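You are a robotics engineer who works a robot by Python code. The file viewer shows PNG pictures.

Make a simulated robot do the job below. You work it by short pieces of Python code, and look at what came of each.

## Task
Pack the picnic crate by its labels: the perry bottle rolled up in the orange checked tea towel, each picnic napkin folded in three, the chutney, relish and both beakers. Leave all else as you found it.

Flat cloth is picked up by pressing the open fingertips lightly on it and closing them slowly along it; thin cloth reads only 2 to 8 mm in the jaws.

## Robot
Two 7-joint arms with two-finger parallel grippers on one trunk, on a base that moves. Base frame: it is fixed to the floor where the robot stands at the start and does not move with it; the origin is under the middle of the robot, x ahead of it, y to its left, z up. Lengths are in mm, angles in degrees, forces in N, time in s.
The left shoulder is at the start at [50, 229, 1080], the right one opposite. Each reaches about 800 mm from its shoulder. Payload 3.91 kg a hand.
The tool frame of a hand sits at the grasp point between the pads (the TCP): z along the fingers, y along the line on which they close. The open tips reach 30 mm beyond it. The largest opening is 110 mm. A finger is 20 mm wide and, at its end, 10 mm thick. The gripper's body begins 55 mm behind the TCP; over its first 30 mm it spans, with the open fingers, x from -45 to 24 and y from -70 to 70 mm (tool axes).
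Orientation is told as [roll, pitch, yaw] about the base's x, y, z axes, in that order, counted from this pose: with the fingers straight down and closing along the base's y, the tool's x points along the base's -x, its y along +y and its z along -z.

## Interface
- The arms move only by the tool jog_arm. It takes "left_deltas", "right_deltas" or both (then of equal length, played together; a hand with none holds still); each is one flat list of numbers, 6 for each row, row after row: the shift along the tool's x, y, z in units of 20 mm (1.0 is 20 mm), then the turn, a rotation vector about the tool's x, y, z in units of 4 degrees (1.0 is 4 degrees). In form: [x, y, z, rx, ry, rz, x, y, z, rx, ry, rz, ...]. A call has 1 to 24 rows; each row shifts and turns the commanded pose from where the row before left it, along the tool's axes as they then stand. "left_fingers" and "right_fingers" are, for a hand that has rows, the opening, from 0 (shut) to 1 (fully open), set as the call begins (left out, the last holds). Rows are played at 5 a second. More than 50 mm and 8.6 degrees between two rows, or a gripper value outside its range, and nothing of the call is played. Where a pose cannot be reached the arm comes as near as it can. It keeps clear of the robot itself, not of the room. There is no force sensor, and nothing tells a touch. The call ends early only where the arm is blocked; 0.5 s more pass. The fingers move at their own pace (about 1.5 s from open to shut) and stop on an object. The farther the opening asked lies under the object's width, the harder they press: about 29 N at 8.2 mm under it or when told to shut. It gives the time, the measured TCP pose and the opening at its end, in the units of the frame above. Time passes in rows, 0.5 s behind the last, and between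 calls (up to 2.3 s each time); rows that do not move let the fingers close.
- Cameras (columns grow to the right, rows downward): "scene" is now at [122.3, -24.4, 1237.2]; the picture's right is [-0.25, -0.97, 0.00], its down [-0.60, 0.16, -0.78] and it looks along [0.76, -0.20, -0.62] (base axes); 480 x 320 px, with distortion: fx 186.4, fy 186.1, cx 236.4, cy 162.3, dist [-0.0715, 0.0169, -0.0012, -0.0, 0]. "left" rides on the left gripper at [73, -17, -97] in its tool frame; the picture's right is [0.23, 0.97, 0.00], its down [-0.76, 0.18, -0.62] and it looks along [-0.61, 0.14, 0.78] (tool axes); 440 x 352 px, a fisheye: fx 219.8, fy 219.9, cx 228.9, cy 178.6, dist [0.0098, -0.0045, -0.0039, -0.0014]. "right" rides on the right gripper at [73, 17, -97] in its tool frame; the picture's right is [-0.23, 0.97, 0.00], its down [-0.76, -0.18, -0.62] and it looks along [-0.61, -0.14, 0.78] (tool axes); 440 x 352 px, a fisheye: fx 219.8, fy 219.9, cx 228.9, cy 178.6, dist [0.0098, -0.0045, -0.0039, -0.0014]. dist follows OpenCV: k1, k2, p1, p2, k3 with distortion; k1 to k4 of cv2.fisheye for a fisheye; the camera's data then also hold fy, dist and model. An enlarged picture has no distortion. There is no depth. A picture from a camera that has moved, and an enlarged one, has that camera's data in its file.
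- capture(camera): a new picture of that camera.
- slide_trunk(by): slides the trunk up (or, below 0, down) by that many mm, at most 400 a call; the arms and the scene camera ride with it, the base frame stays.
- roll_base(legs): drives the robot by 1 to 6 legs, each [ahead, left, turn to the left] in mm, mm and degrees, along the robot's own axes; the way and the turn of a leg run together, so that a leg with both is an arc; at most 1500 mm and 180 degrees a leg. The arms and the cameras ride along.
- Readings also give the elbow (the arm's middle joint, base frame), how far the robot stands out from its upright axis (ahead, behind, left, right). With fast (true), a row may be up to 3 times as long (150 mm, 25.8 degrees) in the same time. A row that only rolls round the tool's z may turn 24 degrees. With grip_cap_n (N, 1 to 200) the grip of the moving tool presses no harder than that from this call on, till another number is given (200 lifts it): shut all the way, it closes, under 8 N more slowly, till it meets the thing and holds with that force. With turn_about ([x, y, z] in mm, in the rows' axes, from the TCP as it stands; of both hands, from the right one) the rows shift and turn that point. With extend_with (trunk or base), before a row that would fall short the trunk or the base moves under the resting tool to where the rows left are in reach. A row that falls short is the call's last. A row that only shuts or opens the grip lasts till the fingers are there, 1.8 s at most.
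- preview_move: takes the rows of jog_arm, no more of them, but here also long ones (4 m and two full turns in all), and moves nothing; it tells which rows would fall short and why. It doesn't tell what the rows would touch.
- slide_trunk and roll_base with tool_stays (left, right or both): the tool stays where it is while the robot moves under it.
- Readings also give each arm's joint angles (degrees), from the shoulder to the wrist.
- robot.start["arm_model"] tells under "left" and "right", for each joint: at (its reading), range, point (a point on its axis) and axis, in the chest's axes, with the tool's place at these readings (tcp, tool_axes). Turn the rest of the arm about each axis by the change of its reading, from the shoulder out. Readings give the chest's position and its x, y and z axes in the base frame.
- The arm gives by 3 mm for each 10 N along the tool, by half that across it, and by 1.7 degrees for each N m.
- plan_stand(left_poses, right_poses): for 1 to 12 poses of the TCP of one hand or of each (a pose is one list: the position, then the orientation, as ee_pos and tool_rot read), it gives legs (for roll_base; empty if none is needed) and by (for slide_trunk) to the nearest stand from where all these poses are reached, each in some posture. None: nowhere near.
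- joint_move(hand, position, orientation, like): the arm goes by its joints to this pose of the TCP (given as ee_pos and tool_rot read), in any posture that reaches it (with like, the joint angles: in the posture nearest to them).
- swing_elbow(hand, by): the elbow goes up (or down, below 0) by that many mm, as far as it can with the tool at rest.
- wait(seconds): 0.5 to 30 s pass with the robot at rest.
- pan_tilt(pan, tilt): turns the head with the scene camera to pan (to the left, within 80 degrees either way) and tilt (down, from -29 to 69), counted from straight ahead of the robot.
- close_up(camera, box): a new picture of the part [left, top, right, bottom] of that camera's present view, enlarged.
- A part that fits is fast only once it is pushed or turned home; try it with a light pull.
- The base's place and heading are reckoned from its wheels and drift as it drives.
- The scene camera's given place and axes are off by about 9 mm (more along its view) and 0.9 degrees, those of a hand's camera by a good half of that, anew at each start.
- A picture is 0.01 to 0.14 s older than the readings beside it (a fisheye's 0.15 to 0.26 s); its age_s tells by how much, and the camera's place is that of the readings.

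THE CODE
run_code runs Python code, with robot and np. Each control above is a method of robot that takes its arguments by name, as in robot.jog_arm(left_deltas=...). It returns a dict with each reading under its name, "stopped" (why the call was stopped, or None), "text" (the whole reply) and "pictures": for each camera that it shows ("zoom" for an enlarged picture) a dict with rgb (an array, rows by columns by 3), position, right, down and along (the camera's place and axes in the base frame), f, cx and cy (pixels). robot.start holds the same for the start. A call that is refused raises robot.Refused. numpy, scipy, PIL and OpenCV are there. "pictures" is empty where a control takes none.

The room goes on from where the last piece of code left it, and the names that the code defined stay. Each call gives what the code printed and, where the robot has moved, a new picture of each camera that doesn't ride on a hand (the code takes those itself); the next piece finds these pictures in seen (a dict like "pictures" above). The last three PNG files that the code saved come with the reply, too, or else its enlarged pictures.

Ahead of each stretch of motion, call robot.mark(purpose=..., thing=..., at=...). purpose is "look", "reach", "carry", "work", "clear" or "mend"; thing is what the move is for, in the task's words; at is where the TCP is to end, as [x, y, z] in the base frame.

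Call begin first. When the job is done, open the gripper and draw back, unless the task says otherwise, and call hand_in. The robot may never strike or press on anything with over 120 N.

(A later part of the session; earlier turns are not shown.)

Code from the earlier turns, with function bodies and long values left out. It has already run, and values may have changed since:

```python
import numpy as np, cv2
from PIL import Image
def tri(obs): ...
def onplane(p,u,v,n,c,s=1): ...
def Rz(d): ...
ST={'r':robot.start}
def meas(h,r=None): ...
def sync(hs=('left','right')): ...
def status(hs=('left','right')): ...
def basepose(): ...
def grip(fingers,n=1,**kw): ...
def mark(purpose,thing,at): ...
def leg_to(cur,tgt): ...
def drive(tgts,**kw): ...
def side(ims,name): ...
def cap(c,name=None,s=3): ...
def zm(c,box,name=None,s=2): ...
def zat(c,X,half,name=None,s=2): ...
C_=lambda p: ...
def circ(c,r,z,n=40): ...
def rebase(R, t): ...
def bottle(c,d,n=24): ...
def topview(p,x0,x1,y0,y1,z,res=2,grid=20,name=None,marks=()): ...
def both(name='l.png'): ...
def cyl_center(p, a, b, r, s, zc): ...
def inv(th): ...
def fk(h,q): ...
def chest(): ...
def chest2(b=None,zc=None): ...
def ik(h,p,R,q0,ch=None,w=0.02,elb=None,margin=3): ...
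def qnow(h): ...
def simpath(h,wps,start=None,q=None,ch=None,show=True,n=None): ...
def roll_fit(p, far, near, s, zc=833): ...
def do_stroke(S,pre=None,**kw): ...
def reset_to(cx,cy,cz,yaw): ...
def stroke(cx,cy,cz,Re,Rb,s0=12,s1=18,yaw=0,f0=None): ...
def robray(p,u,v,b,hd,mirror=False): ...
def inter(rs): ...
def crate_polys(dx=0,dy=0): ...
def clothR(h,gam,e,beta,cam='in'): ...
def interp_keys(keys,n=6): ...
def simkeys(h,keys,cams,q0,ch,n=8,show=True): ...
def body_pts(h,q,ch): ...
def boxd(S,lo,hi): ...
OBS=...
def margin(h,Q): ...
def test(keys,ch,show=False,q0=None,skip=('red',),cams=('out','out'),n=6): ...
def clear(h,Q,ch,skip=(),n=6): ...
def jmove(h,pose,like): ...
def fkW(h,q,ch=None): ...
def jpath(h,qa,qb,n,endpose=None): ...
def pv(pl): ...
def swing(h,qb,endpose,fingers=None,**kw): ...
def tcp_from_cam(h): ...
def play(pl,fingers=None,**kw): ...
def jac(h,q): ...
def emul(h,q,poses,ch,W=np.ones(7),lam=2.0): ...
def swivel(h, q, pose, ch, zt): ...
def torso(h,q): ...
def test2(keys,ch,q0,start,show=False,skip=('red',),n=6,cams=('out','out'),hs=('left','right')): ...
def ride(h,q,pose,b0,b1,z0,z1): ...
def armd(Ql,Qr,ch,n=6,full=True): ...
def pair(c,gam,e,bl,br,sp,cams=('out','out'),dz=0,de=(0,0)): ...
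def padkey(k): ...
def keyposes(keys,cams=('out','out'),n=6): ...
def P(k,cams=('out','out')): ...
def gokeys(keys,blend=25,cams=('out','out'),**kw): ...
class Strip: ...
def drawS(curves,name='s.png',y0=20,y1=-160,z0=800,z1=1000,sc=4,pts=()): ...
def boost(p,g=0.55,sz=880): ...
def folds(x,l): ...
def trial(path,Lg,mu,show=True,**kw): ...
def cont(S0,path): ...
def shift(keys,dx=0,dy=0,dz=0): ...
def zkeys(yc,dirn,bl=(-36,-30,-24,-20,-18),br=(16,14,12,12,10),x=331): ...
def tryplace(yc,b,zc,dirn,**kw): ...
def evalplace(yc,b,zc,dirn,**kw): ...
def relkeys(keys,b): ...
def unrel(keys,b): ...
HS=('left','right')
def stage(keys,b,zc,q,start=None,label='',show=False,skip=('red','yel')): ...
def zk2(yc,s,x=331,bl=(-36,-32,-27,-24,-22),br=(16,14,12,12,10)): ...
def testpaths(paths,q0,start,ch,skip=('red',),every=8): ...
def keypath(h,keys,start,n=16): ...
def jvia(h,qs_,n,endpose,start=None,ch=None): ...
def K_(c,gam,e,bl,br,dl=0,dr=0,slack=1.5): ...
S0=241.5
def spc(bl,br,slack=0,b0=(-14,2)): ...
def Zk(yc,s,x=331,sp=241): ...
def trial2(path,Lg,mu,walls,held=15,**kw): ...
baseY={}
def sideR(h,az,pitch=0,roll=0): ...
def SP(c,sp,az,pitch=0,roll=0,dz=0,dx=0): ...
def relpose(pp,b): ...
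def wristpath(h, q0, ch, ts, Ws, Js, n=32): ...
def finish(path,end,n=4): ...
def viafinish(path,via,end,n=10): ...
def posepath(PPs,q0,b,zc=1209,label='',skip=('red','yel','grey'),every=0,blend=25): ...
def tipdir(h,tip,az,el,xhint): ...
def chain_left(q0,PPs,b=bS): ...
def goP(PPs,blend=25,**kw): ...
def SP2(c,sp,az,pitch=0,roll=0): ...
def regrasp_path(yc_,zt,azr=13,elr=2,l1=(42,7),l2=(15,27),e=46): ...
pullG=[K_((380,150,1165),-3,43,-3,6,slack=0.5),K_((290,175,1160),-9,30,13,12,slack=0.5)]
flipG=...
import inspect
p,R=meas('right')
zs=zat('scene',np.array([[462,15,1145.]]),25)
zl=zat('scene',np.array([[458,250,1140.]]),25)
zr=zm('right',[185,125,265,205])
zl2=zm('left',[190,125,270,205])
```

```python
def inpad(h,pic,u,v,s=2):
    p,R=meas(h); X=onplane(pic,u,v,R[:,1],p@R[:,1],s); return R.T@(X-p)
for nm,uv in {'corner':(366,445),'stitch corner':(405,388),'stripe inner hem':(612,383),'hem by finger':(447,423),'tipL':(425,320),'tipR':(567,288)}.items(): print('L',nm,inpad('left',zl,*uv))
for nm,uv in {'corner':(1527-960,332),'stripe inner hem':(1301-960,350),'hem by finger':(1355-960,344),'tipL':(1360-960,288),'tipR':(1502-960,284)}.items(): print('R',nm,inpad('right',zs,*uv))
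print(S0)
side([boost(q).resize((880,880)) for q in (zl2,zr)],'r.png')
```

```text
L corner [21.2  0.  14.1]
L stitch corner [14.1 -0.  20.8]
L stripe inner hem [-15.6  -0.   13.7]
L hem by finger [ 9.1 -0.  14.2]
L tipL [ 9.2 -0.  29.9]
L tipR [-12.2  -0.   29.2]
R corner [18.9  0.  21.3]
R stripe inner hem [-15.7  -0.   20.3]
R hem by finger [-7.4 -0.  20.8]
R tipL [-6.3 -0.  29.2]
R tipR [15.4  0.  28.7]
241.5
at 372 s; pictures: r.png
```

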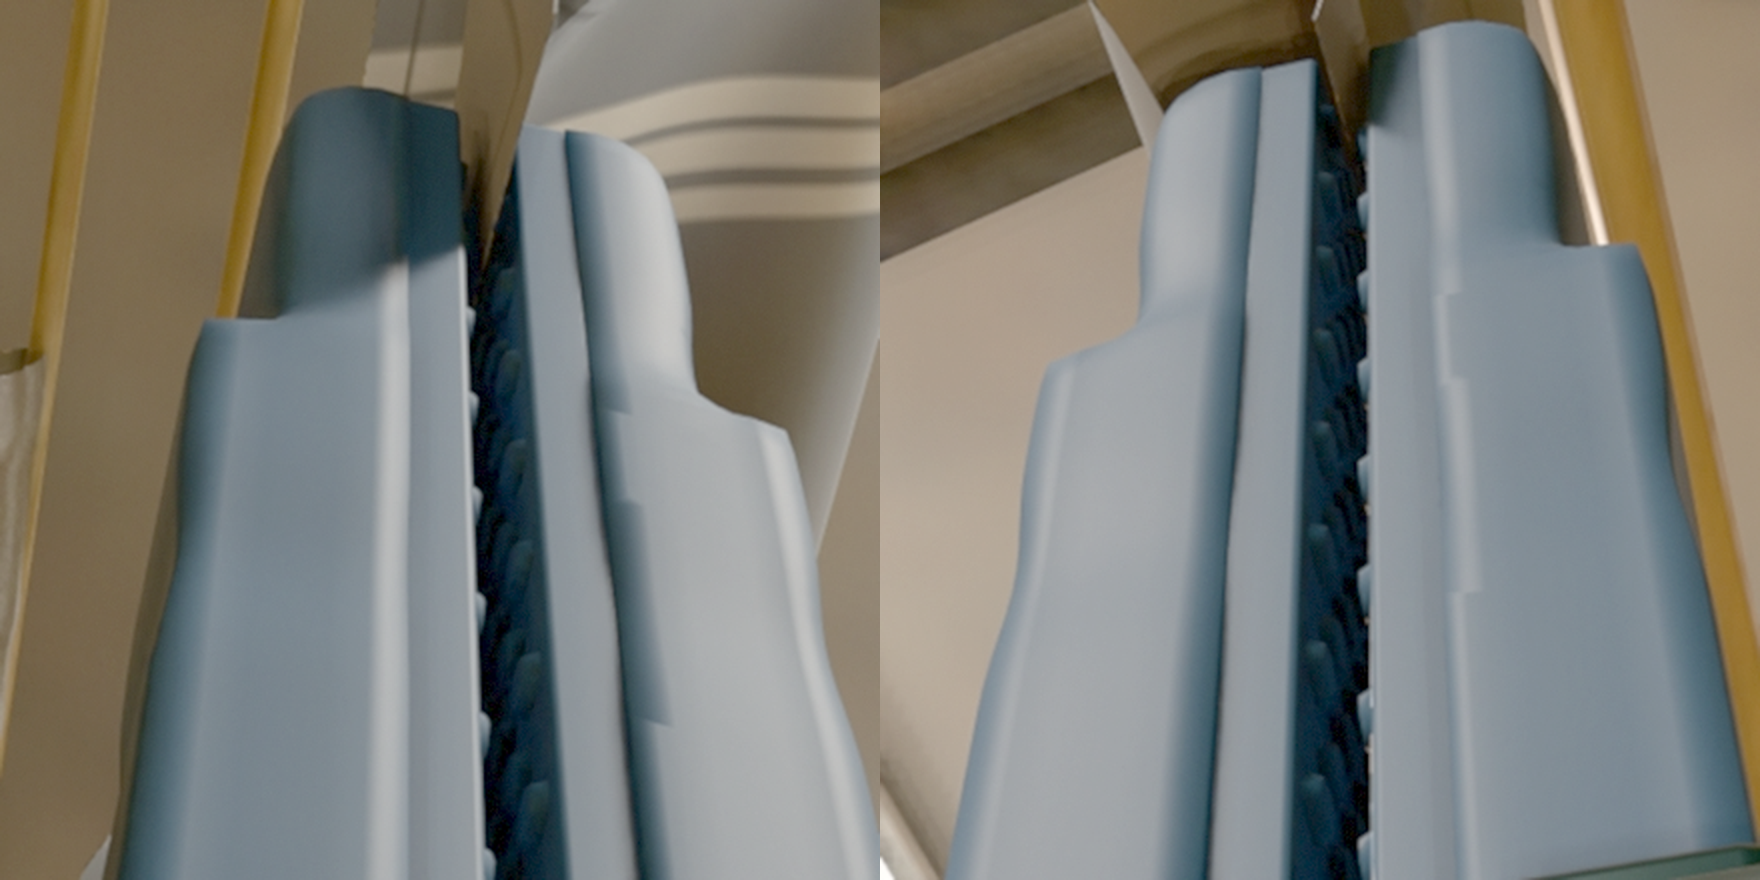

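```python
b=basepose(); print(b)
q0={h:qnow(h) for h in HS}; st={h:meas(h) for h in HS}
inv=lambda k:(np.round(Rz(-b[2])@(np.array(k[0])-[b[0],b[1],0]),0),round(k[1]-b[2]))+tuple(k[2:])
for k in flipG: print(inv(k))
def mkflip(x3,x4,x5,y3=35,y4=60,y5=70):
    return relkeys([K_((535,40,1155),-15,0,21,24),K_((545,35,1148),-19,-33,17,26),K_((x3,y3,1143),-32,-60,-2,24,0,-4),K_((x4,y4,1143),-56,-78,-23,20,0,-12),K_((x5,y5,1145),-80,-88,-34,14,2,-14)],b)
for xs in [(525,520,525),(515,490,480),(510,480,470)]:
    q1=stage(pullG+mkflip(*xs),b,1209,q0,start=st,label=str(xs))
    print({h:q1[h].round() for h in HS})
```

```text
(np.float64(-157.23046231967413), np.float64(138.1880819565336), np.float64(-0.09999999999999432))
(array([ 535.,   40., 1155.]), -15, 0, 21, 24, np.float64(223.5), 0, 0)
(array([ 545.,   35., 1148.]), -19, -33, 17, 26, np.float64(224.1), 0, 0)
(array([ 525.,   35., 1143.]), -32, -60, -2, 24, np.float64(230.2), 0, -4)
(array([ 520.,   60., 1143.]), -56, -78, -23, 20, np.float64(237.3), 0, -12)
(array([ 525.,   70., 1145.]), -80, -88, -34, 14, 240.0, 2, -14)
-- (525, 520, 525)
left err 0 jump 12 torso 20 margin [ 60.  23.  96.  12. 110.   2.  34.] {'rail': (-1, 5.8, 13)}
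right err 0 jump 9 torso 55 margin [87. 29. 53.  8. 88.  2. 94.] {}
  arms (41, 6.0, (3, 23))
{'left': array([  80.,   12.,  -51.,   76.,   40., -101., -126.]), 'right': array([  82.,    6.,  -53.,  103.,   75., -113.,   78.])}
-- (515, 490, 480)
left err 0 jump 12 torso 20 margin [ 60.  23.  93.  12. 110.   2.  34.] {'rail': (24, 4.5, 31)}
right err 0 jump 9 torso 55 margin [86. 29. 53.  8. 83.  2. 84.] {}
  arms (60, 6.0, (3, 23))
{'left': array([  81.,   17.,  -54.,   89.,   46., -106., -118.]), 'right': array([  83.,    6.,  -55.,  111.,   80., -113.,   88.])}
-- (510, 480, 470)
left err 0 jump 12 torso 20 margin [ 60.  23.  91.  12. 110.   2.  34.] {'rail': (31, 4.5, 31)}
right err 0 jump 9 torso 55 margin [85. 29. 53.  8. 82.  2. 82.] {}
  arms (64, 6.0, (4, 23))
{'left': array([  82.,   19.,  -56.,   91.,   48., -106., -115.]), 'right': array([  84.,    6.,  -55.,  113.,   81., -112.,   90.])}
at 372 s; pictures: none, as the robot has not moved
```

```python
flipG=mkflip(515,490,480)
mark('carry','grey picnic napkin',flipG[-1][0])
r=gokeys(pullG,step=30,astep=7)
if min(r['left_gripper_width'],r['right_gripper_width'])>1.0:
    z=cap('scene','a.png',2)
    r=gokeys(flipG,step=36,astep=8)
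a,b_=both('l.png')
```

```text
t=374.2 left pos [ 283.6  300.3 1145.6] rpy [ 119.6    6.6 -110.6] err [-0.5  1.   0.2] [ 0.  -0.3 -0.3] w 1.7 q [  -4.9   18.4   -8.7  131.8   53.6   -3.2 -129.6] elb [-115.8  459.1  910.4]
t=374.2 right pos [ 245.6   60.4 1144.9] rpy [-119.5    5.9   91.3] err [-0.3  1.2 -0.4] [ 0.1 -0.  -0.1] w 1.8 q [ 56.5  34.8 -94.9 132.7 -65.9 -92.6  -9.8] elb [ 107.6 -253.7 1058. ]
t=380.0 left pos [ 423.8  227.  1169.7] rpy [   5.    34.  -167.4] err [-0.5  0.2 -0.1] [-0.1 -0.1 -0.1] w 1.7 q [  90.2   22.   -67.8   87.6   57.   -97.5 -111.8] elb [ 185.6  465.9 1215.2]
t=380.0 right pos [ 199.5  179.4 1173.4] rpy [ 12.2 -13.9   7.1] err [ 1.  -0.1 -0.1] [-0.1 -0.2  0.1] w 1.8 q [ 97.5  13.7 -68.9 110.   91.2 -96.6  88.4] elb [ 187.4 -148.4 1254.2]
at 380 s; pictures: scene, a.png, l.png
```

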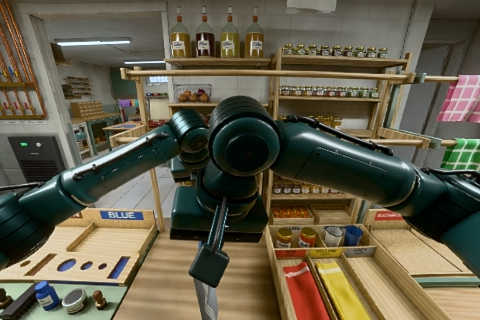

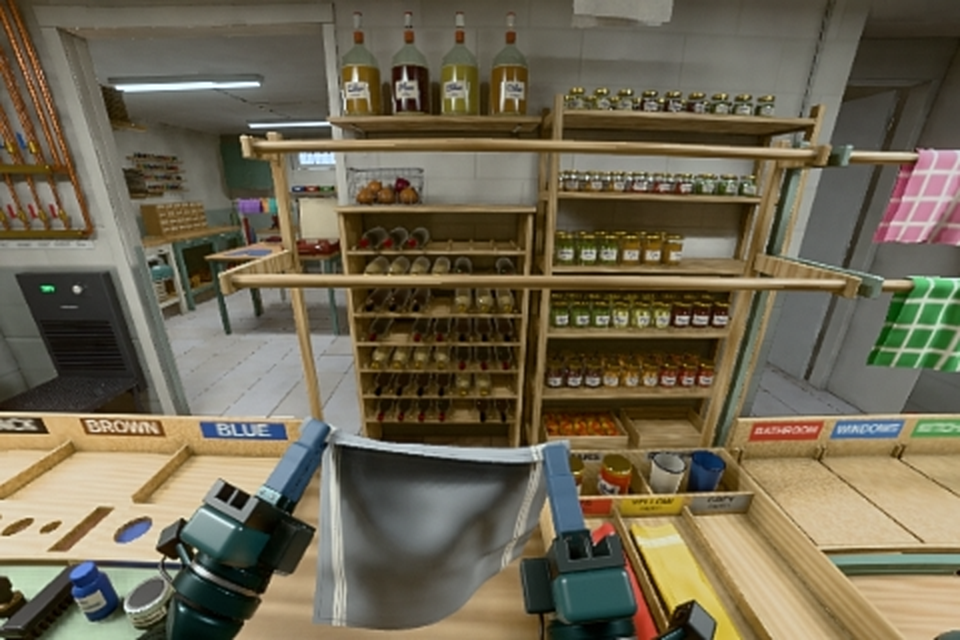

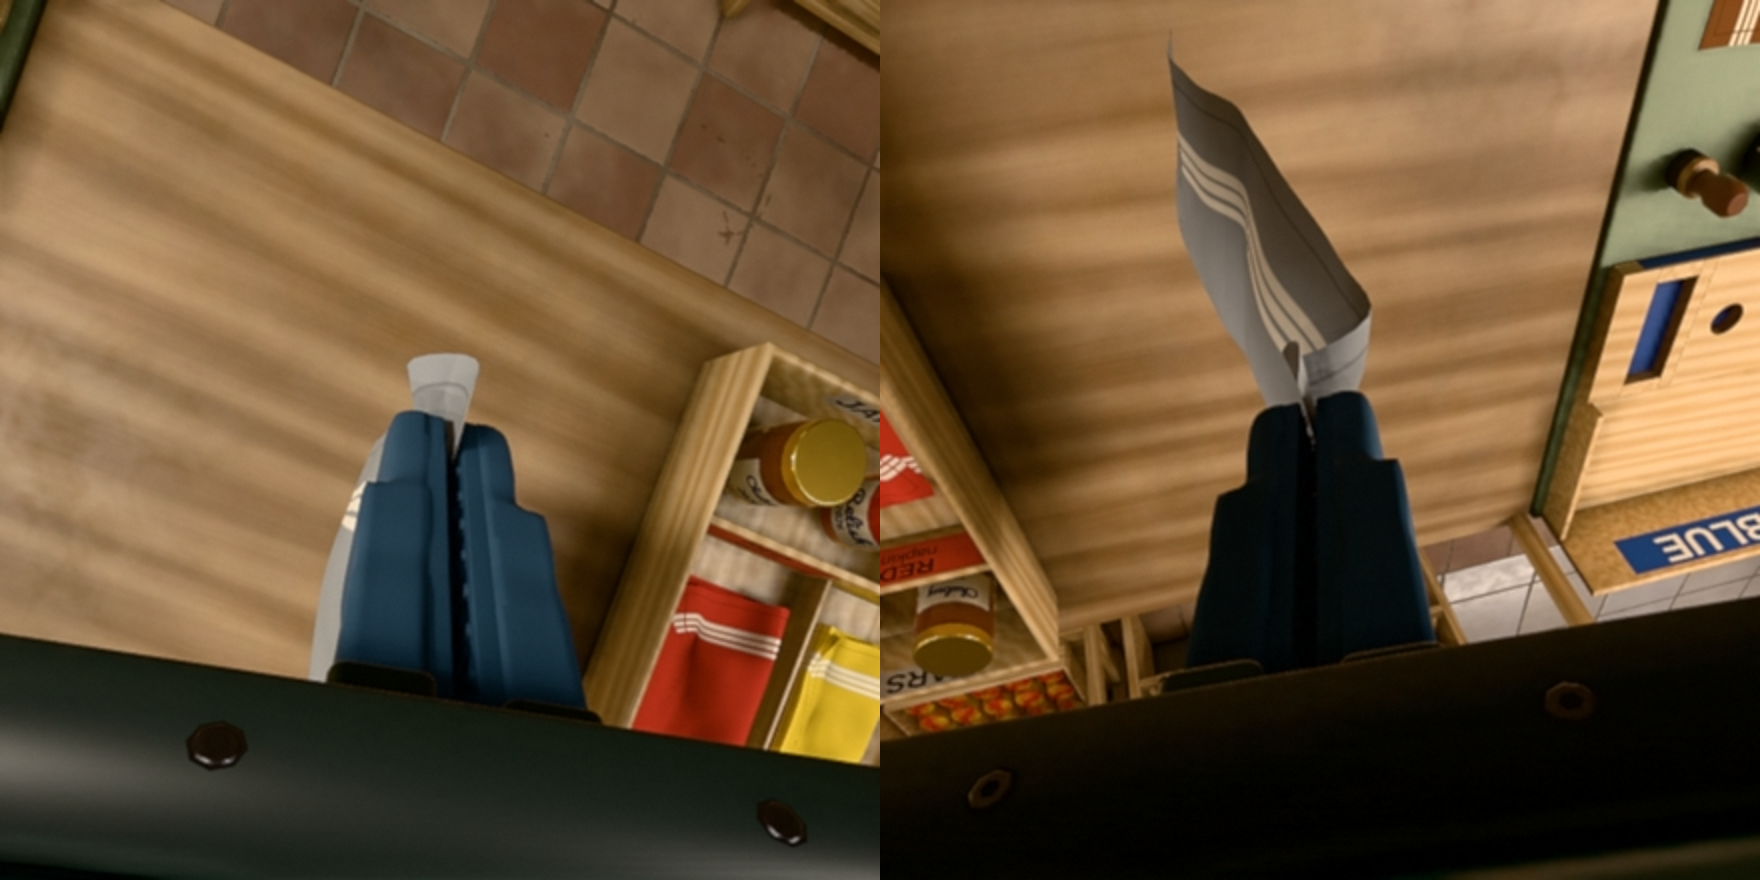

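```python
mark('look','picnic crate',meas('left')[0])
ST['r']=robot.pan_tilt(pan=0,tilt=48); sync()
p=cap('scene','a.png',3)
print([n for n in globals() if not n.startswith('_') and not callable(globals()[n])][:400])
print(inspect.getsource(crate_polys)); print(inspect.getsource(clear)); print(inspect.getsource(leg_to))
```

```text
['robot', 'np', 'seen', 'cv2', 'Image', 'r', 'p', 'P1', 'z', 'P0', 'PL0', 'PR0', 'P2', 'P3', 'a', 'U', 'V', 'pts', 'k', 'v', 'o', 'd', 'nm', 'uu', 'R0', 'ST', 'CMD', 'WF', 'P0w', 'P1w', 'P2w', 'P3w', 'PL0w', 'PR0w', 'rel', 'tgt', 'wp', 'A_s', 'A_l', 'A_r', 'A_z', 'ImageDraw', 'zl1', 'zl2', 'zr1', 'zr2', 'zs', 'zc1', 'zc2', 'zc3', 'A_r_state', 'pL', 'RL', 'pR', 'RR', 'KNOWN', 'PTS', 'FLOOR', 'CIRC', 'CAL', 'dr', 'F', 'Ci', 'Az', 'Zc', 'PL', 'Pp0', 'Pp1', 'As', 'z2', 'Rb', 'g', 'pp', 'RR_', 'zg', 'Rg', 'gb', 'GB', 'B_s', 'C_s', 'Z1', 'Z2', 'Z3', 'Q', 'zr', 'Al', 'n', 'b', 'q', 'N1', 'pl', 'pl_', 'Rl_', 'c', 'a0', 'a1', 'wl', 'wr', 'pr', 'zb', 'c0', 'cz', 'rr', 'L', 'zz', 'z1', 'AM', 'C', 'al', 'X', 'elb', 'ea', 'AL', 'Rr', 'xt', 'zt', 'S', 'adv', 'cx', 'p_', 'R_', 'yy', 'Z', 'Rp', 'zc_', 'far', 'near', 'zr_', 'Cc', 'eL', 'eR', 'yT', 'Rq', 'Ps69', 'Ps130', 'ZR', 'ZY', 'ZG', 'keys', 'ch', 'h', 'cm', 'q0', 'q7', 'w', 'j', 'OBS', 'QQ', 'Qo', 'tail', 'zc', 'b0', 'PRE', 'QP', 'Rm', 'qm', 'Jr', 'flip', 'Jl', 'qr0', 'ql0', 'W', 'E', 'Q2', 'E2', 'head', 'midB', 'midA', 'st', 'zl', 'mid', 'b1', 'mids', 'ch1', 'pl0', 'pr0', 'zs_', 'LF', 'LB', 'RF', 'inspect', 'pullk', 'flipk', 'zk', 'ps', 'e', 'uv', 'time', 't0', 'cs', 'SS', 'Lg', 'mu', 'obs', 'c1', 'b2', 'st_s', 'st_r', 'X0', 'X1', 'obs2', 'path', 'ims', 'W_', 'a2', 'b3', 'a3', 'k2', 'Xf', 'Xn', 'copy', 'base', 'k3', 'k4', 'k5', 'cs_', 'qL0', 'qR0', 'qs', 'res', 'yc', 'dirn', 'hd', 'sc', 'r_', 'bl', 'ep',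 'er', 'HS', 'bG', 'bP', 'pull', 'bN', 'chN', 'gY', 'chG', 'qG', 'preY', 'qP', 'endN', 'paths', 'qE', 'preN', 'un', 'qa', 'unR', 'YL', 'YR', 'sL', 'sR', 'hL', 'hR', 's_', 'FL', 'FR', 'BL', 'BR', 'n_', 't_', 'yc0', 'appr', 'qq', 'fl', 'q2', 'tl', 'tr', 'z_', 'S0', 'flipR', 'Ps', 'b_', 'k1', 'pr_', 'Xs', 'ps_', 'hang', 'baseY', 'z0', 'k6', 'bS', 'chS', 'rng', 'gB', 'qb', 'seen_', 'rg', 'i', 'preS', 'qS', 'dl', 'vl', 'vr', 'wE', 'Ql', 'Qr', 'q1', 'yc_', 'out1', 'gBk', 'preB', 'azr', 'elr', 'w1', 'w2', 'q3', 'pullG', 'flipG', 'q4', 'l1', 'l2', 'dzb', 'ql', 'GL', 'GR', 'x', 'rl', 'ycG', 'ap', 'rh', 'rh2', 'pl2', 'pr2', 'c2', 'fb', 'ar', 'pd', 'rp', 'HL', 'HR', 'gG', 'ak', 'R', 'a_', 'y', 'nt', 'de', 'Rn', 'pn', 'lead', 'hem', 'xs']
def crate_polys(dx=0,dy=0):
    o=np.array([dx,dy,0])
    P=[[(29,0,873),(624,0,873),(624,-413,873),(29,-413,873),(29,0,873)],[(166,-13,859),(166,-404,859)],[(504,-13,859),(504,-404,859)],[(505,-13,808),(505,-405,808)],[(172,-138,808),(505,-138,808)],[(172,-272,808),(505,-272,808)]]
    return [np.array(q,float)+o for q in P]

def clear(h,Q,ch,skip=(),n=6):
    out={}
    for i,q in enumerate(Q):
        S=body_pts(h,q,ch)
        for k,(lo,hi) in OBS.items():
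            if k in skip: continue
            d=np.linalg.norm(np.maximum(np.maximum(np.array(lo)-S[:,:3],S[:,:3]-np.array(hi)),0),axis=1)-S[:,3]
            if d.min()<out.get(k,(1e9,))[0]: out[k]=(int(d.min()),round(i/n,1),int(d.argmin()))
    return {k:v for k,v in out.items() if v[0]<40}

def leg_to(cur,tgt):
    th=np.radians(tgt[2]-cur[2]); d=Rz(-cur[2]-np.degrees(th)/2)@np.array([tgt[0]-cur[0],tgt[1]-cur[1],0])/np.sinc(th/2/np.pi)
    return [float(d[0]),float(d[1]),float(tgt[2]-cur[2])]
at 382 s; pictures: scene, a.png
```

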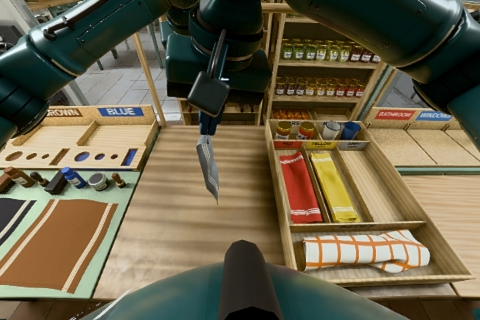

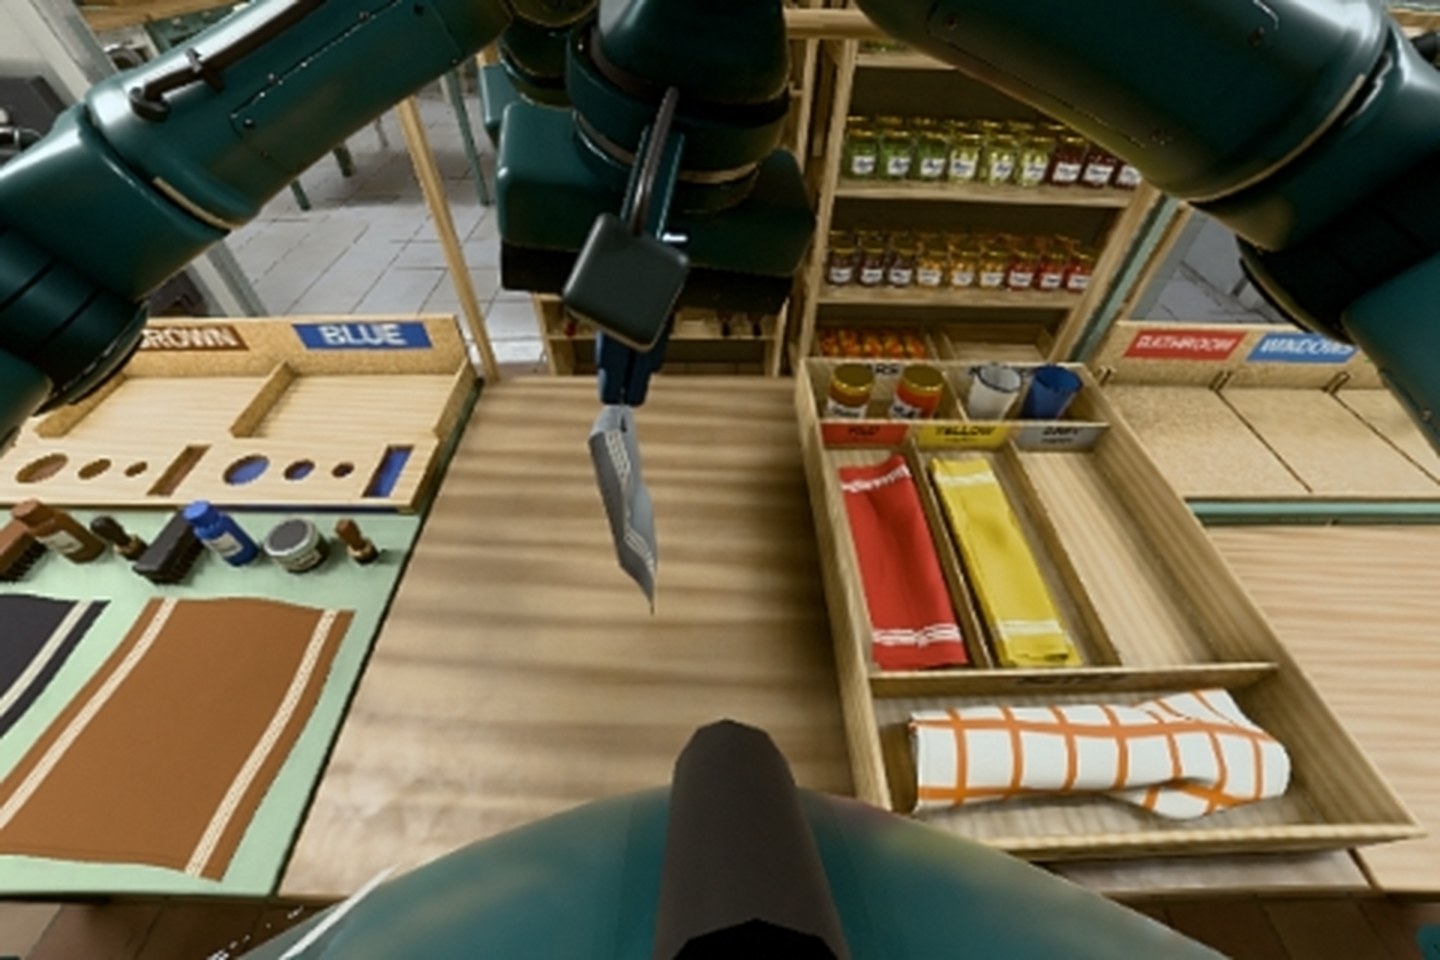

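```python
print(OBS)
zs=zm('scene',[160,125,280,205],'s.png',2)
zr=zm('right',[140,50,300,210],'r.png',2)
for h in HS:
    p,R=meas(h); print(h,p+30*R[:,2])
```

```text
{'rail': ([470, -430, 1261], [490, 470, 1279]), 'uprail': ([578, -430, 1441], [598, 470, 1460]), 'wallL': ([29, -5, 800], [624, 3, 873]), 'wallR': ([29, -411, 800], [624, -403, 873]), 'divB': ([166, -404, 800], [172, 0, 859]), 'back': ([504, -404, 800], [624, 0, 892]), 'roll': ([34, -404, 800], [166, 0, 882]), 'floor': ([0, -900, 700], [690, 900, 808]), 'red': ([459, -306, 1143], [485, -27, 1284]), 'yel': ([462, 88, 1146], [492, 374, 1284]), 'grey': ([572, -15, 1325], [592, 272, 1462])}
left [ 440.7  227.9 1145.1]
right [ 205.9  186.4 1144.9]
at 382 s; pictures: s.png, r.png
```

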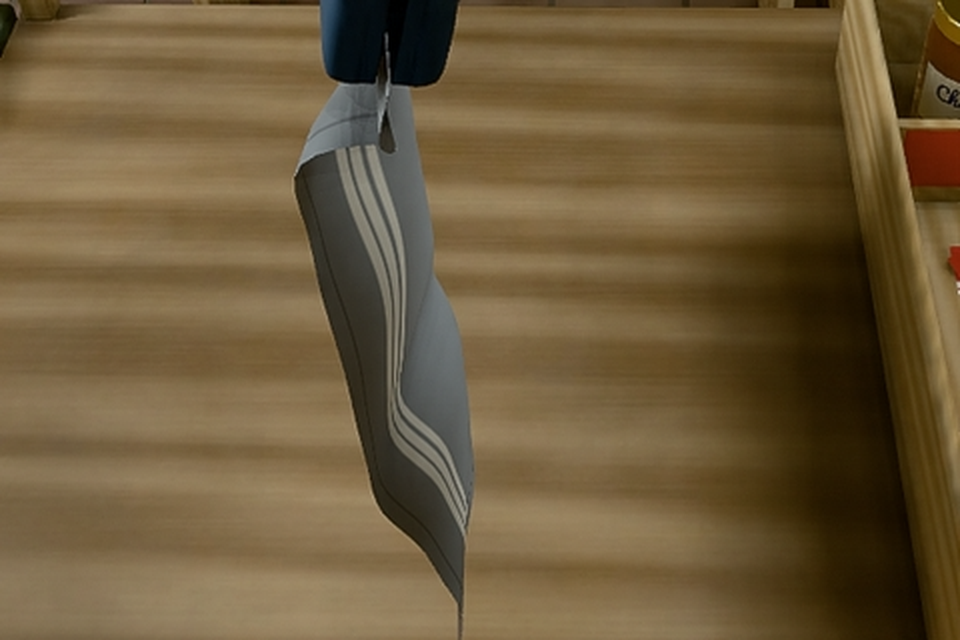

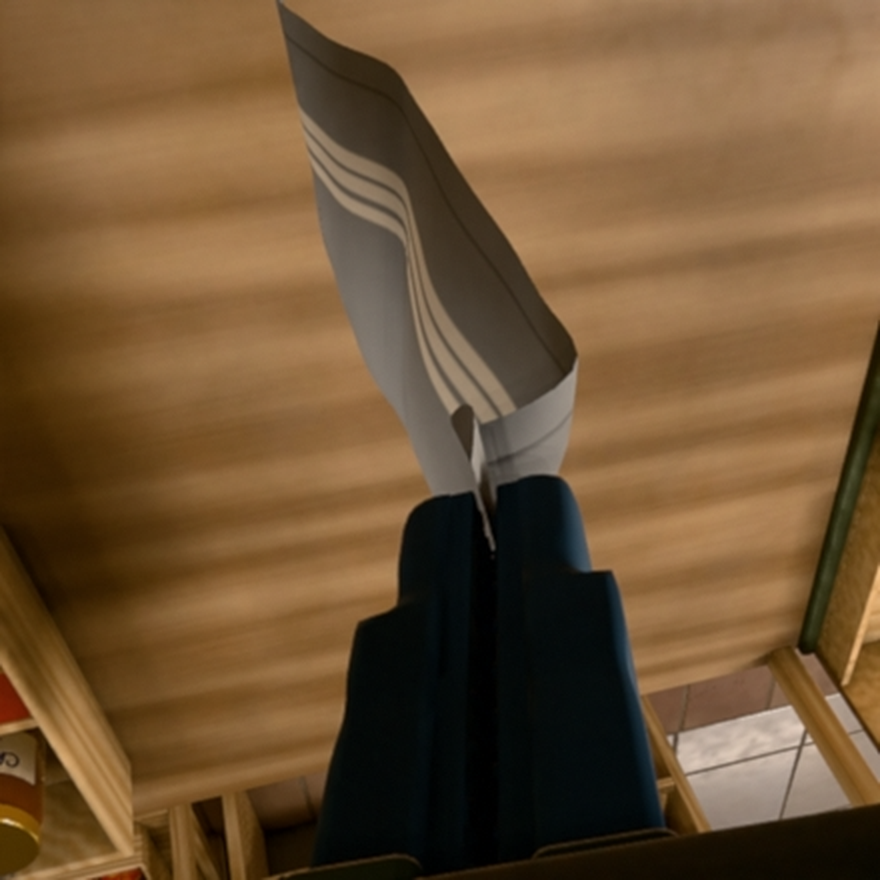

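```python
zs2=zm('scene',[150,130,270,210],'s.png',2)
zr2=zm('right',[130,35,290,195],'r.png',2)
for nm,(a_,b_) in {'kink':((294,178),(577,357)),'bend':((380,507),(397,72))}.items():
    print(nm,tri([(zs,*a_,2),(zr,*b_,2)]))
```

```text
kink (array([ 195.1,  204.9, 1118.7]), [1.8, 1.8])
bend (array([192.2, 200.4, 996.5]), [2.3, 2.3])
at 382 s; pictures: s.png, r.png
```

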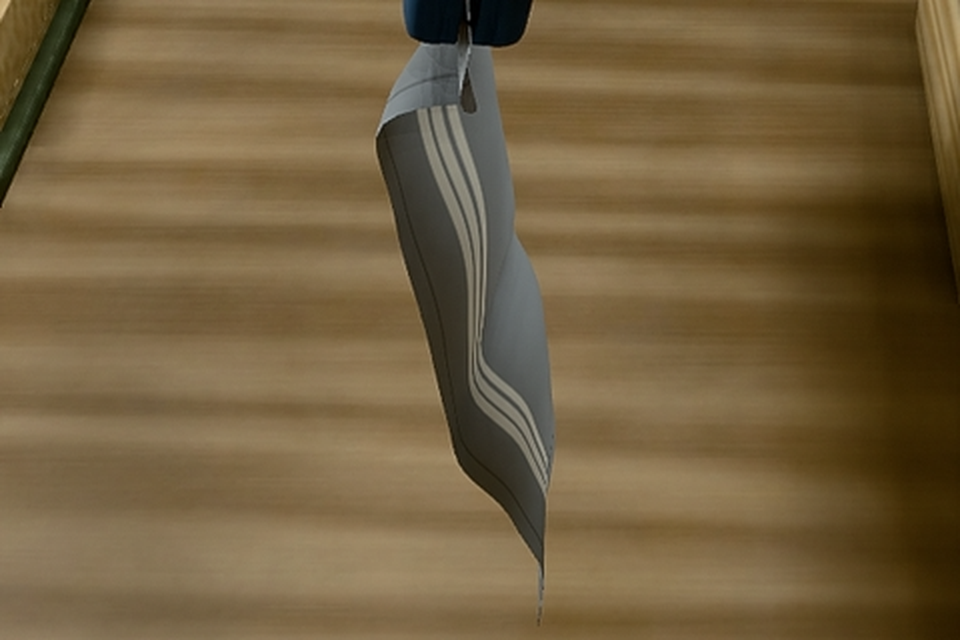

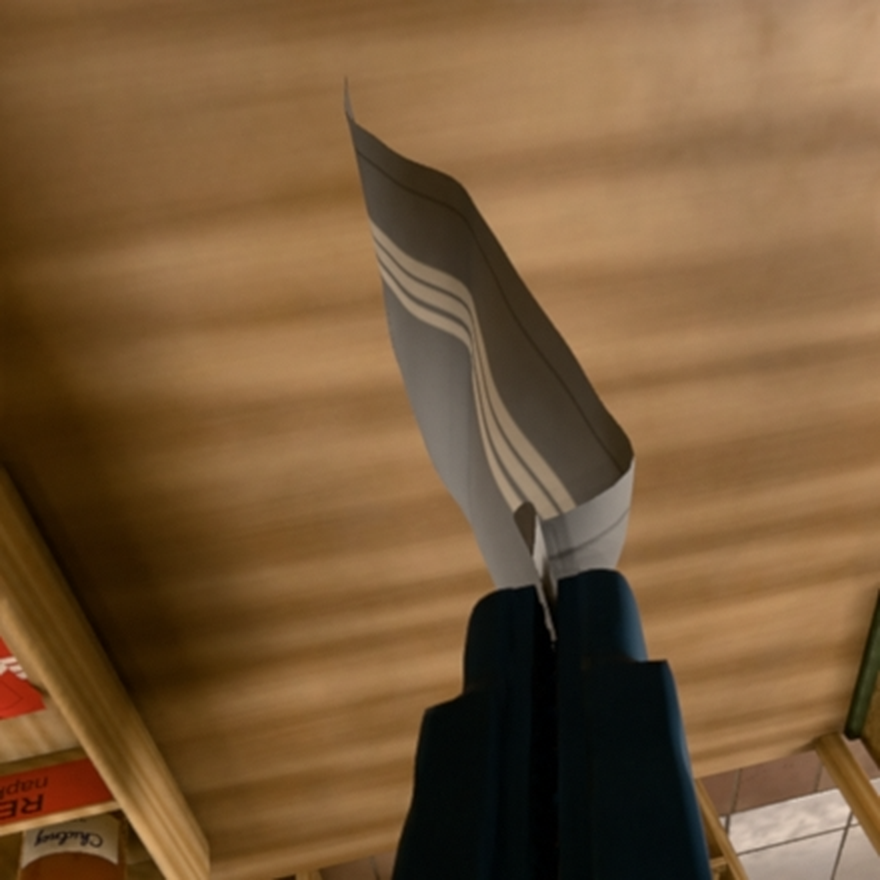

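```python
for nm,(a_,b_) in {'corner':((539,627),(346,76)),'bend2':((543,565),(351,120)),'bend':((459,464),(461,182)),'kink':((377,139),(633,457)),'loop':((472,113),(524,502))}.items():
    print(nm,tri([(zs2,*a_,2),(zr2,*b_,2)]))
print(baseY)
OBS.pop('grey',None)
```

```text
corner (array([187.3, 184.1, 912. ]), [1.8, 1.8])
bend2 (array([188.6, 180.6, 948.3]), [2.0, 2.0])
bend (array([ 190.3,  200. , 1000.1]), [1.9, 1.9])
kink (array([ 195.6,  204.8, 1118. ]), [1.9, 1.9])
loop (array([ 195.6,  184.2, 1125.1]), [2.4, 2.4])
{16: <Strip object at 0x7fc3a5a421a0>, 22: <Strip object at 0x7fc3a5a42340>}
at 382 s; pictures: none, as the robot has not moved
```

```python
q0={h:qnow(h) for h in HS}
yc=-335
def ZG_(yc,bn=(7,7,7,7,7,7),bf=(-35,-33,-30,-22,-17,-17),sp=241,x=331,dr=(-10,-8,-6,-4,-2,0)):
    return [((x-9,yc-40,1128),-90,-90,-36,bn[0],sp,2,-12),((x,yc-46,1092),-90,-90,bf[0],bn[0],sp,2,dr[0]),((x,yc-57,1068),-90,-90,bf[1],bn[1],sp,2,dr[1]),((x,yc-3,1034),-90,-90,bf[2],bn[2],sp,0,dr[2]),((x,yc+55,973),-90,-90,bf[3],bn[3],sp,0,dr[3]),((x,yc-53,892),-90,-90,bf[4],bn[4],sp,0,dr[4]),((x,yc+17,830),-90,-80,bf[5],bn[5],sp,0,dr[5])]
for bb in [(-230,-343,-11),(-230,-320,-11)]:
    for bn,bf in [((7,)*6,(-35,-33,-30,-22,-17,-17)),((2,0,0,0,0,0),(-35,-30,-22,-12,-5,-3)),((0,-3,-4,-4,-4,-2),(-35,-28,-18,-6,0,0))]:
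        q1=stage(ZG_(yc,bn,bf),bb,1209,q0,label=str((bb,bn,bf)))
```

```text
-- ((-230, -343, -11), (7, 7, 7, 7, 7, 7), (-35, -33, -30, -22, -17, -17))
left err 0 jump 9 torso 50 margin [ 80.  24.  72.  32. 103.  26.  34.] {'rail': (15, 1.0, 13), 'wallR': (18, 5.0, 10), 'floor': (17, 6.0, 10)}
right err 0 jump 5 torso 21 margin [76. 11. 46. 49. 71. 19. 97.] {'wallR': (18, 5.0, 10), 'divB': (17, 6.0, 11), 'roll': (21, 5.8, 11), 'floor': (17, 6.0, 10)}
  arms (25, 6.0, (2, 5))
-- ((-230, -343, -11), (2, 0, 0, 0, 0, 0), (-35, -30, -22, -12, -5, -3))
left err 24 jump 16 torso 28 margin [80. 12. 75.  2. 92. 26.  6.] {'rail': (15, 1.0, 13), 'wallR': (27, 5.2, 10), 'floor': (17, 6.0, 10)}
right err 0 jump 6 torso 16 margin [ 76.   8.  48.  56.  68.  16. 103.] {'wallR': (18, 5.0, 10), 'divB': (21, 6.0, 11), 'roll': (26, 5.8, 11), 'floor': (17, 6.0, 10)}
  arms (-16, 6.0, (1, 5))
-- ((-230, -343, -11), (0, -3, -4, -4, -4, -2), (-35, -28, -18, -6, 0, 0))
left err 43 jump 13 torso 38 margin [80. 17. 75. 10. 93. 25. 11.] {'rail': (13, 1.3, 13), 'wallR': (39, 5.3, 10), 'floor': (22, 6.0, 10)}
right err 0 jump 5 torso 14 margin [ 76.   8.  48.  54.  67.  15. 104.] {'wallR': (18, 5.0, 10), 'divB': (23, 6.0, 11), 'roll': (27, 6.0, 11), 'floor': (17, 6.0, 10)}
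  arms (-13, 6.0, (2, 5))
-- ((-230, -320, -11), (7, 7, 7, 7, 7, 7), (-35, -33, -30, -22, -17, -17))
left err 0 jump 13 torso 36 margin [ 79.  17.  72.  21. 103.  26.  34.] {'rail': (15, 1.0, 13), 'wallR': (18, 5.0, 10), 'floor': (17, 6.0, 10)}
right err 0 jump 5 torso 30 margin [76. 15. 47. 47. 71. 18. 98.] {'wallR': (18, 5.0, 10), 'divB': (17, 6.0, 11), 'roll': (21, 5.8, 11), 'floor': (17, 6.0, 10)}
  arms (27, 6.0, (2, 5))
-- ((-230, -320, -11), (2, 0, 0, 0, 0, 0), (-35, -30, -22, -12, -5, -3))
left err 34 jump 13 torso 32 margin [79. 14. 74. 10. 94. 26. 13.] {'rail': (15, 1.0, 13), 'wallR': (35, 5.2, 10), 'floor': (19, 6.0, 10)}
right err 0 jump 5 torso 25 margin [ 77.  13.  49.  54.  67.  16. 103.] {'wallR': (18, 5.0, 10), 'divB': (21, 6.0, 11), 'roll': (26, 5.8, 11), 'floor': (17, 6.0, 10)}
  arms (-7, 6.0, (2, 5))
-- ((-230, -320, -11), (0, -3, -4, -4, -4, -2), (-35, -28, -18, -6, 0, 0))
left err 53 jump 16 torso 34 margin [79. 15. 74.  9. 94. 25. 13.] {'rail': (13, 1.3, 13), 'floor': (25, 6.0, 10)}
right err 0 jump 5 torso 24 margin [ 77.  12.  49.  56.  66.  15. 106.] {'wallR': (18, 5.0, 10), 'divB': (23, 6.0, 11), 'roll': (27, 6.0, 11), 'floor': (17, 6.0, 10)}
  arms (-11, 6.0, (2, 5))
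at 382 s; pictures: none, as the robot has not moved
```

```python
bb=(-230,-343,-11)
app=[((300,yc-36,1142),-90,-90,-37,8,240,2,-13),((328,yc-44,1112),-90,-90,-38,3,241,2,-11)]
qA=stage(app,bb,1209,q0,label='approach',show=True)
def ZL(yc,bn,bf,sp=241,x=331,dr=(-10,-8,-6,-4,-2,0)):
    return [((x,yc-57,1068),-90,-90,bf[1],bn[1],sp,2,dr[1]),((x,yc-3,1034),-90,-90,bf[2],bn[2],sp,0,dr[2]),((x,yc+55,973),-90,-90,bf[3],bn[3],sp,0,dr[3]),((x,yc-53,892),-90,-90,bf[4],bn[4],sp,0,dr[4]),((x,yc+17,830),-90,-80,bf[5],bn[5],sp,0,dr[5])]
for zc in (1169,1130):
    for bn,bf in [((2,2,2,2,2,2),(-35,-33,-24,-14,-10,-10)),((0,0,0,0,0,3),(-35,-33,-22,-10,-5,-6))]:
        q1=stage(ZL(yc,bn,bf),bb,zc,qA,label=str((zc,bn,bf)))
```

```text
-- approach
left err 0 jump 1 torso 83 margin [ 79.  39.  75.  66. 111.  22.  54.] {'rail': (24, 1.0, 13)}
     0 [  91.   19.  -71.   78.   53.  -93. -116.] [ 172. -105. 1219.]
     1 [  88.   16.  -72.   72.   50.  -87. -118.] [ 173. -119. 1207.]
right err 0 jump 2 torso 73 margin [75. 34. 75. 46. 70. 18. 96.] {}
     0 [ 95.  13. -69.  98.  94. -97.  76.] [  64. -686. 1243.]
     1 [ 93.  11. -72.  89.  94. -97.  68.] [  69. -676. 1230.]
  arms (20, 1.0, (4, 24))
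-- (1169, (2, 2, 2, 2, 2, 2), (-35, -33, -24, -14, -10, -10))
left err 20 jump 25 torso 27 margin [81. 11. 71.  2. 82. 25.  8.] {'rail': (25, 0.0, 13), 'wallR': (17, 3.2, 10), 'back': (27, 4.0, 11), 'floor': (14, 4.0, 10)}
right err 0 jump 5 torso 23 margin [ 77.  10.  49.  56.  70.  15. 101.] {'wallR': (18, 3.0, 10), 'divB': (20, 4.0, 11), 'roll': (25, 3.7, 11), 'floor': (17, 4.0, 10)}
  arms (-33, 4.0, (1, 5))
-- (1169, (0, 0, 0, 0, 0, 3), (-35, -33, -22, -10, -5, -6))
left err 19 jump 16 torso 30 margin [81. 12. 76.  2. 89. 23.  7.] {'rail': (25, 0.0, 13), 'wallR': (23, 3.2, 10), 'back': (31, 4.0, 11), 'floor': (16, 4.0, 10)}
right err 0 jump 4 torso 24 margin [ 77.  11.  49.  58.  69.  14. 102.] {'wallR': (18, 3.0, 10), 'divB': (19, 4.0, 11), 'roll': (24, 3.8, 11), 'floor': (17, 4.0, 10)}
  arms (-29, 4.0, (1, 5))
-- (1130, (2, 2, 2, 2, 2, 2), (-35, -33, -24, -14, -10, -10))
left err 0 jump 13 torso 39 margin [77. 17. 76. 15. 97. 21. 26.] {'rail': (25, 0.0, 13), 'wallR': (18, 3.0, 10), 'floor': (17, 4.0, 10)}
right err 0 jump 4 torso 26 margin [ 73.  11.  52.  55.  67.  12. 101.] {'wallR': (18, 3.0, 10), 'divB': (20, 4.0, 11), 'roll': (25, 3.7, 11), 'floor': (17, 4.0, 10)}
  arms (15, 3.0, (2, 5))
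-- (1130, (0, 0, 0, 0, 0, 3), (-35, -33, -22, -10, -5, -6))
left err 16 jump 16 torso 31 margin [77. 13. 77.  2. 87. 19.  8.] {'rail': (25, 0.0, 13), 'wallR': (20, 3.3, 10), 'back': (28, 4.0, 11), 'floor': (16, 4.0, 10)}
right err 0 jump 4 torso 27 margin [ 73.  12.  52.  58.  66.  11. 101.] {'wallR': (18, 3.0, 10), 'divB': (19, 4.0, 11), 'roll': (24, 3.8, 11), 'floor': (17, 4.0, 10)}
  arms (-38, 4.0, (1, 5))
at 382 s; pictures: none, as the robot has not moved
```

```python
for bb in [(-230,-343,-11),(-228,-335,-12)]:
  qA=stage(app,bb,1209,q0,label='approach')
  for bn,bf in [((2,2,2,2,2,3),(-35,-33,-28,-21,-17,-18)),((0,0,0,0,0,4),(-35,-33,-28,-21,-18,-19))]:
        q1=stage(ZL(yc,bn,bf),bb,1209,qA,label=str((bb,bn,bf)))
print(ST['r']['stands out'])
```

```text
-- approach
left err 0 jump 1 torso 83 margin [ 79.  39.  75.  66. 111.  22.  54.] {'rail': (24, 1.0, 13)}
right err 0 jump 2 torso 73 margin [75. 34. 75. 46. 70. 18. 96.] {}
  arms (20, 1.0, (4, 24))
-- ((-230, -343, -11), (2, 2, 2, 2, 2, 3), (-35, -33, -28, -21, -17, -18))
left err 0 jump 8 torso 50 margin [ 84.  24.  72.  32. 104.  30.  36.] {'rail': (25, 0.0, 13), 'wallR': (18, 3.0, 10), 'floor': (17, 4.0, 10)}
right err 0 jump 5 torso 19 margin [ 80.  10.  47.  54.  73.  19. 101.] {'wallR': (18, 3.0, 10), 'divB': (19, 4.0, 11), 'roll': (24, 3.8, 11), 'floor': (17, 4.0, 10)}
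  arms (18, 4.0, (3, 5))
-- ((-230, -343, -11), (0, 0, 0, 0, 0, 4), (-35, -33, -28, -21, -18, -19))
left err 0 jump 8 torso 52 margin [ 84.  25.  72.  34. 105.  30.  37.] {'rail': (25, 0.0, 13), 'wallR': (18, 3.0, 10), 'floor': (17, 4.0, 10)}
right err 0 jump 5 torso 19 margin [ 81.  10.  47.  56.  72.  18. 103.] {'wallR': (18, 3.0, 10), 'divB': (19, 4.0, 11), 'roll': (23, 4.0, 11), 'floor': (17, 4.0, 10)}
  arms (19, 4.0, (3, 5))
-- approach
left err 0 jump 1 torso 84 margin [ 79.  40.  74.  65. 112.  22.  55.] {'rail': (24, 1.0, 13)}
right err 0 jump 2 torso 73 margin [75. 34. 75. 46. 70. 17. 97.] {}
  arms (21, 1.0, (4, 24))
-- ((-228, -335, -12), (2, 2, 2, 2, 2, 3), (-35, -33, -28, -21, -17, -18))
left err 0 jump 8 torso 52 margin [ 84.  25.  72.  34. 104.  29.  38.] {'rail': (25, 0.0, 13), 'wallR': (18, 3.0, 10), 'floor': (17, 4.0, 10)}
right err 0 jump 5 torso 19 margin [ 81.  10.  47.  54.  73.  19. 102.] {'wallR': (18, 3.0, 10), 'divB': (19, 4.0, 11), 'roll': (24, 3.8, 11), 'floor': (17, 4.0, 10)}
  arms (21, 4.0, (3, 5))
-- ((-228, -335, -12), (0, 0, 0, 0, 0, 4), (-35, -33, -28, -21, -18, -19))
left err 0 jump 7 torso 54 margin [ 84.  26.  72.  36. 105.  29.  39.] {'rail': (25, 0.0, 13), 'wallR': (18, 3.0, 10), 'floor': (17, 4.0, 10)}
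right err 0 jump 4 torso 20 margin [ 81.  10.  47.  56.  72.  18. 103.] {'wallR': (18, 3.0, 10), 'divB': (19, 4.0, 11), 'roll': (23, 4.0, 11), 'floor': (17, 4.0, 10)}
  arms (23, 4.0, (3, 5))
[611.0, 295.0, 398.0, 344.0]
at 382 s; pictures: none, as the robot has not moved
```

```python
bb=(-229,-338,-11.5)
mark('carry','grey picnic napkin',(375,-345,1170))
drive([(-224,-110,-6),bb])
status()
p=cap('scene','a.png',3)
a,b_=both('l.png')
```

```text
base [-228.1 -200.6   -8.2] stopped in leg 2: the robot was blocked (the scanner: something stands in the base's way); the commanded pose is now the measured one [610.0, 295.0, 398.0, 344.0]
t=389.0 left pos [ 364.1 -191.1 1170.8] rpy [   4.9   34.  -175.5] err [0. 0. 0.] [0. 0. 0.] w 1.7 q [  90.2   22.1  -67.7   87.7   57.   -97.6 -111.7] elb [ 161.2   77.9 1214.1]
t=389.0 right pos [ 135.3 -207.2 1172.6] rpy [ 12.1 -13.8  -1.2] err [0. 0. 0.] [0. 0. 0.] w 1.8 q [ 97.5  13.7 -68.9 110.   91.1 -96.6  88.2] elb [  79.7 -528.8 1252.6]
STOPPED stopped in leg 2: the robot was blocked (the scanner: something stands in the base's way); the commanded pose is now the measured one
at 389 s; pictures: scene, a.png, l.png
```

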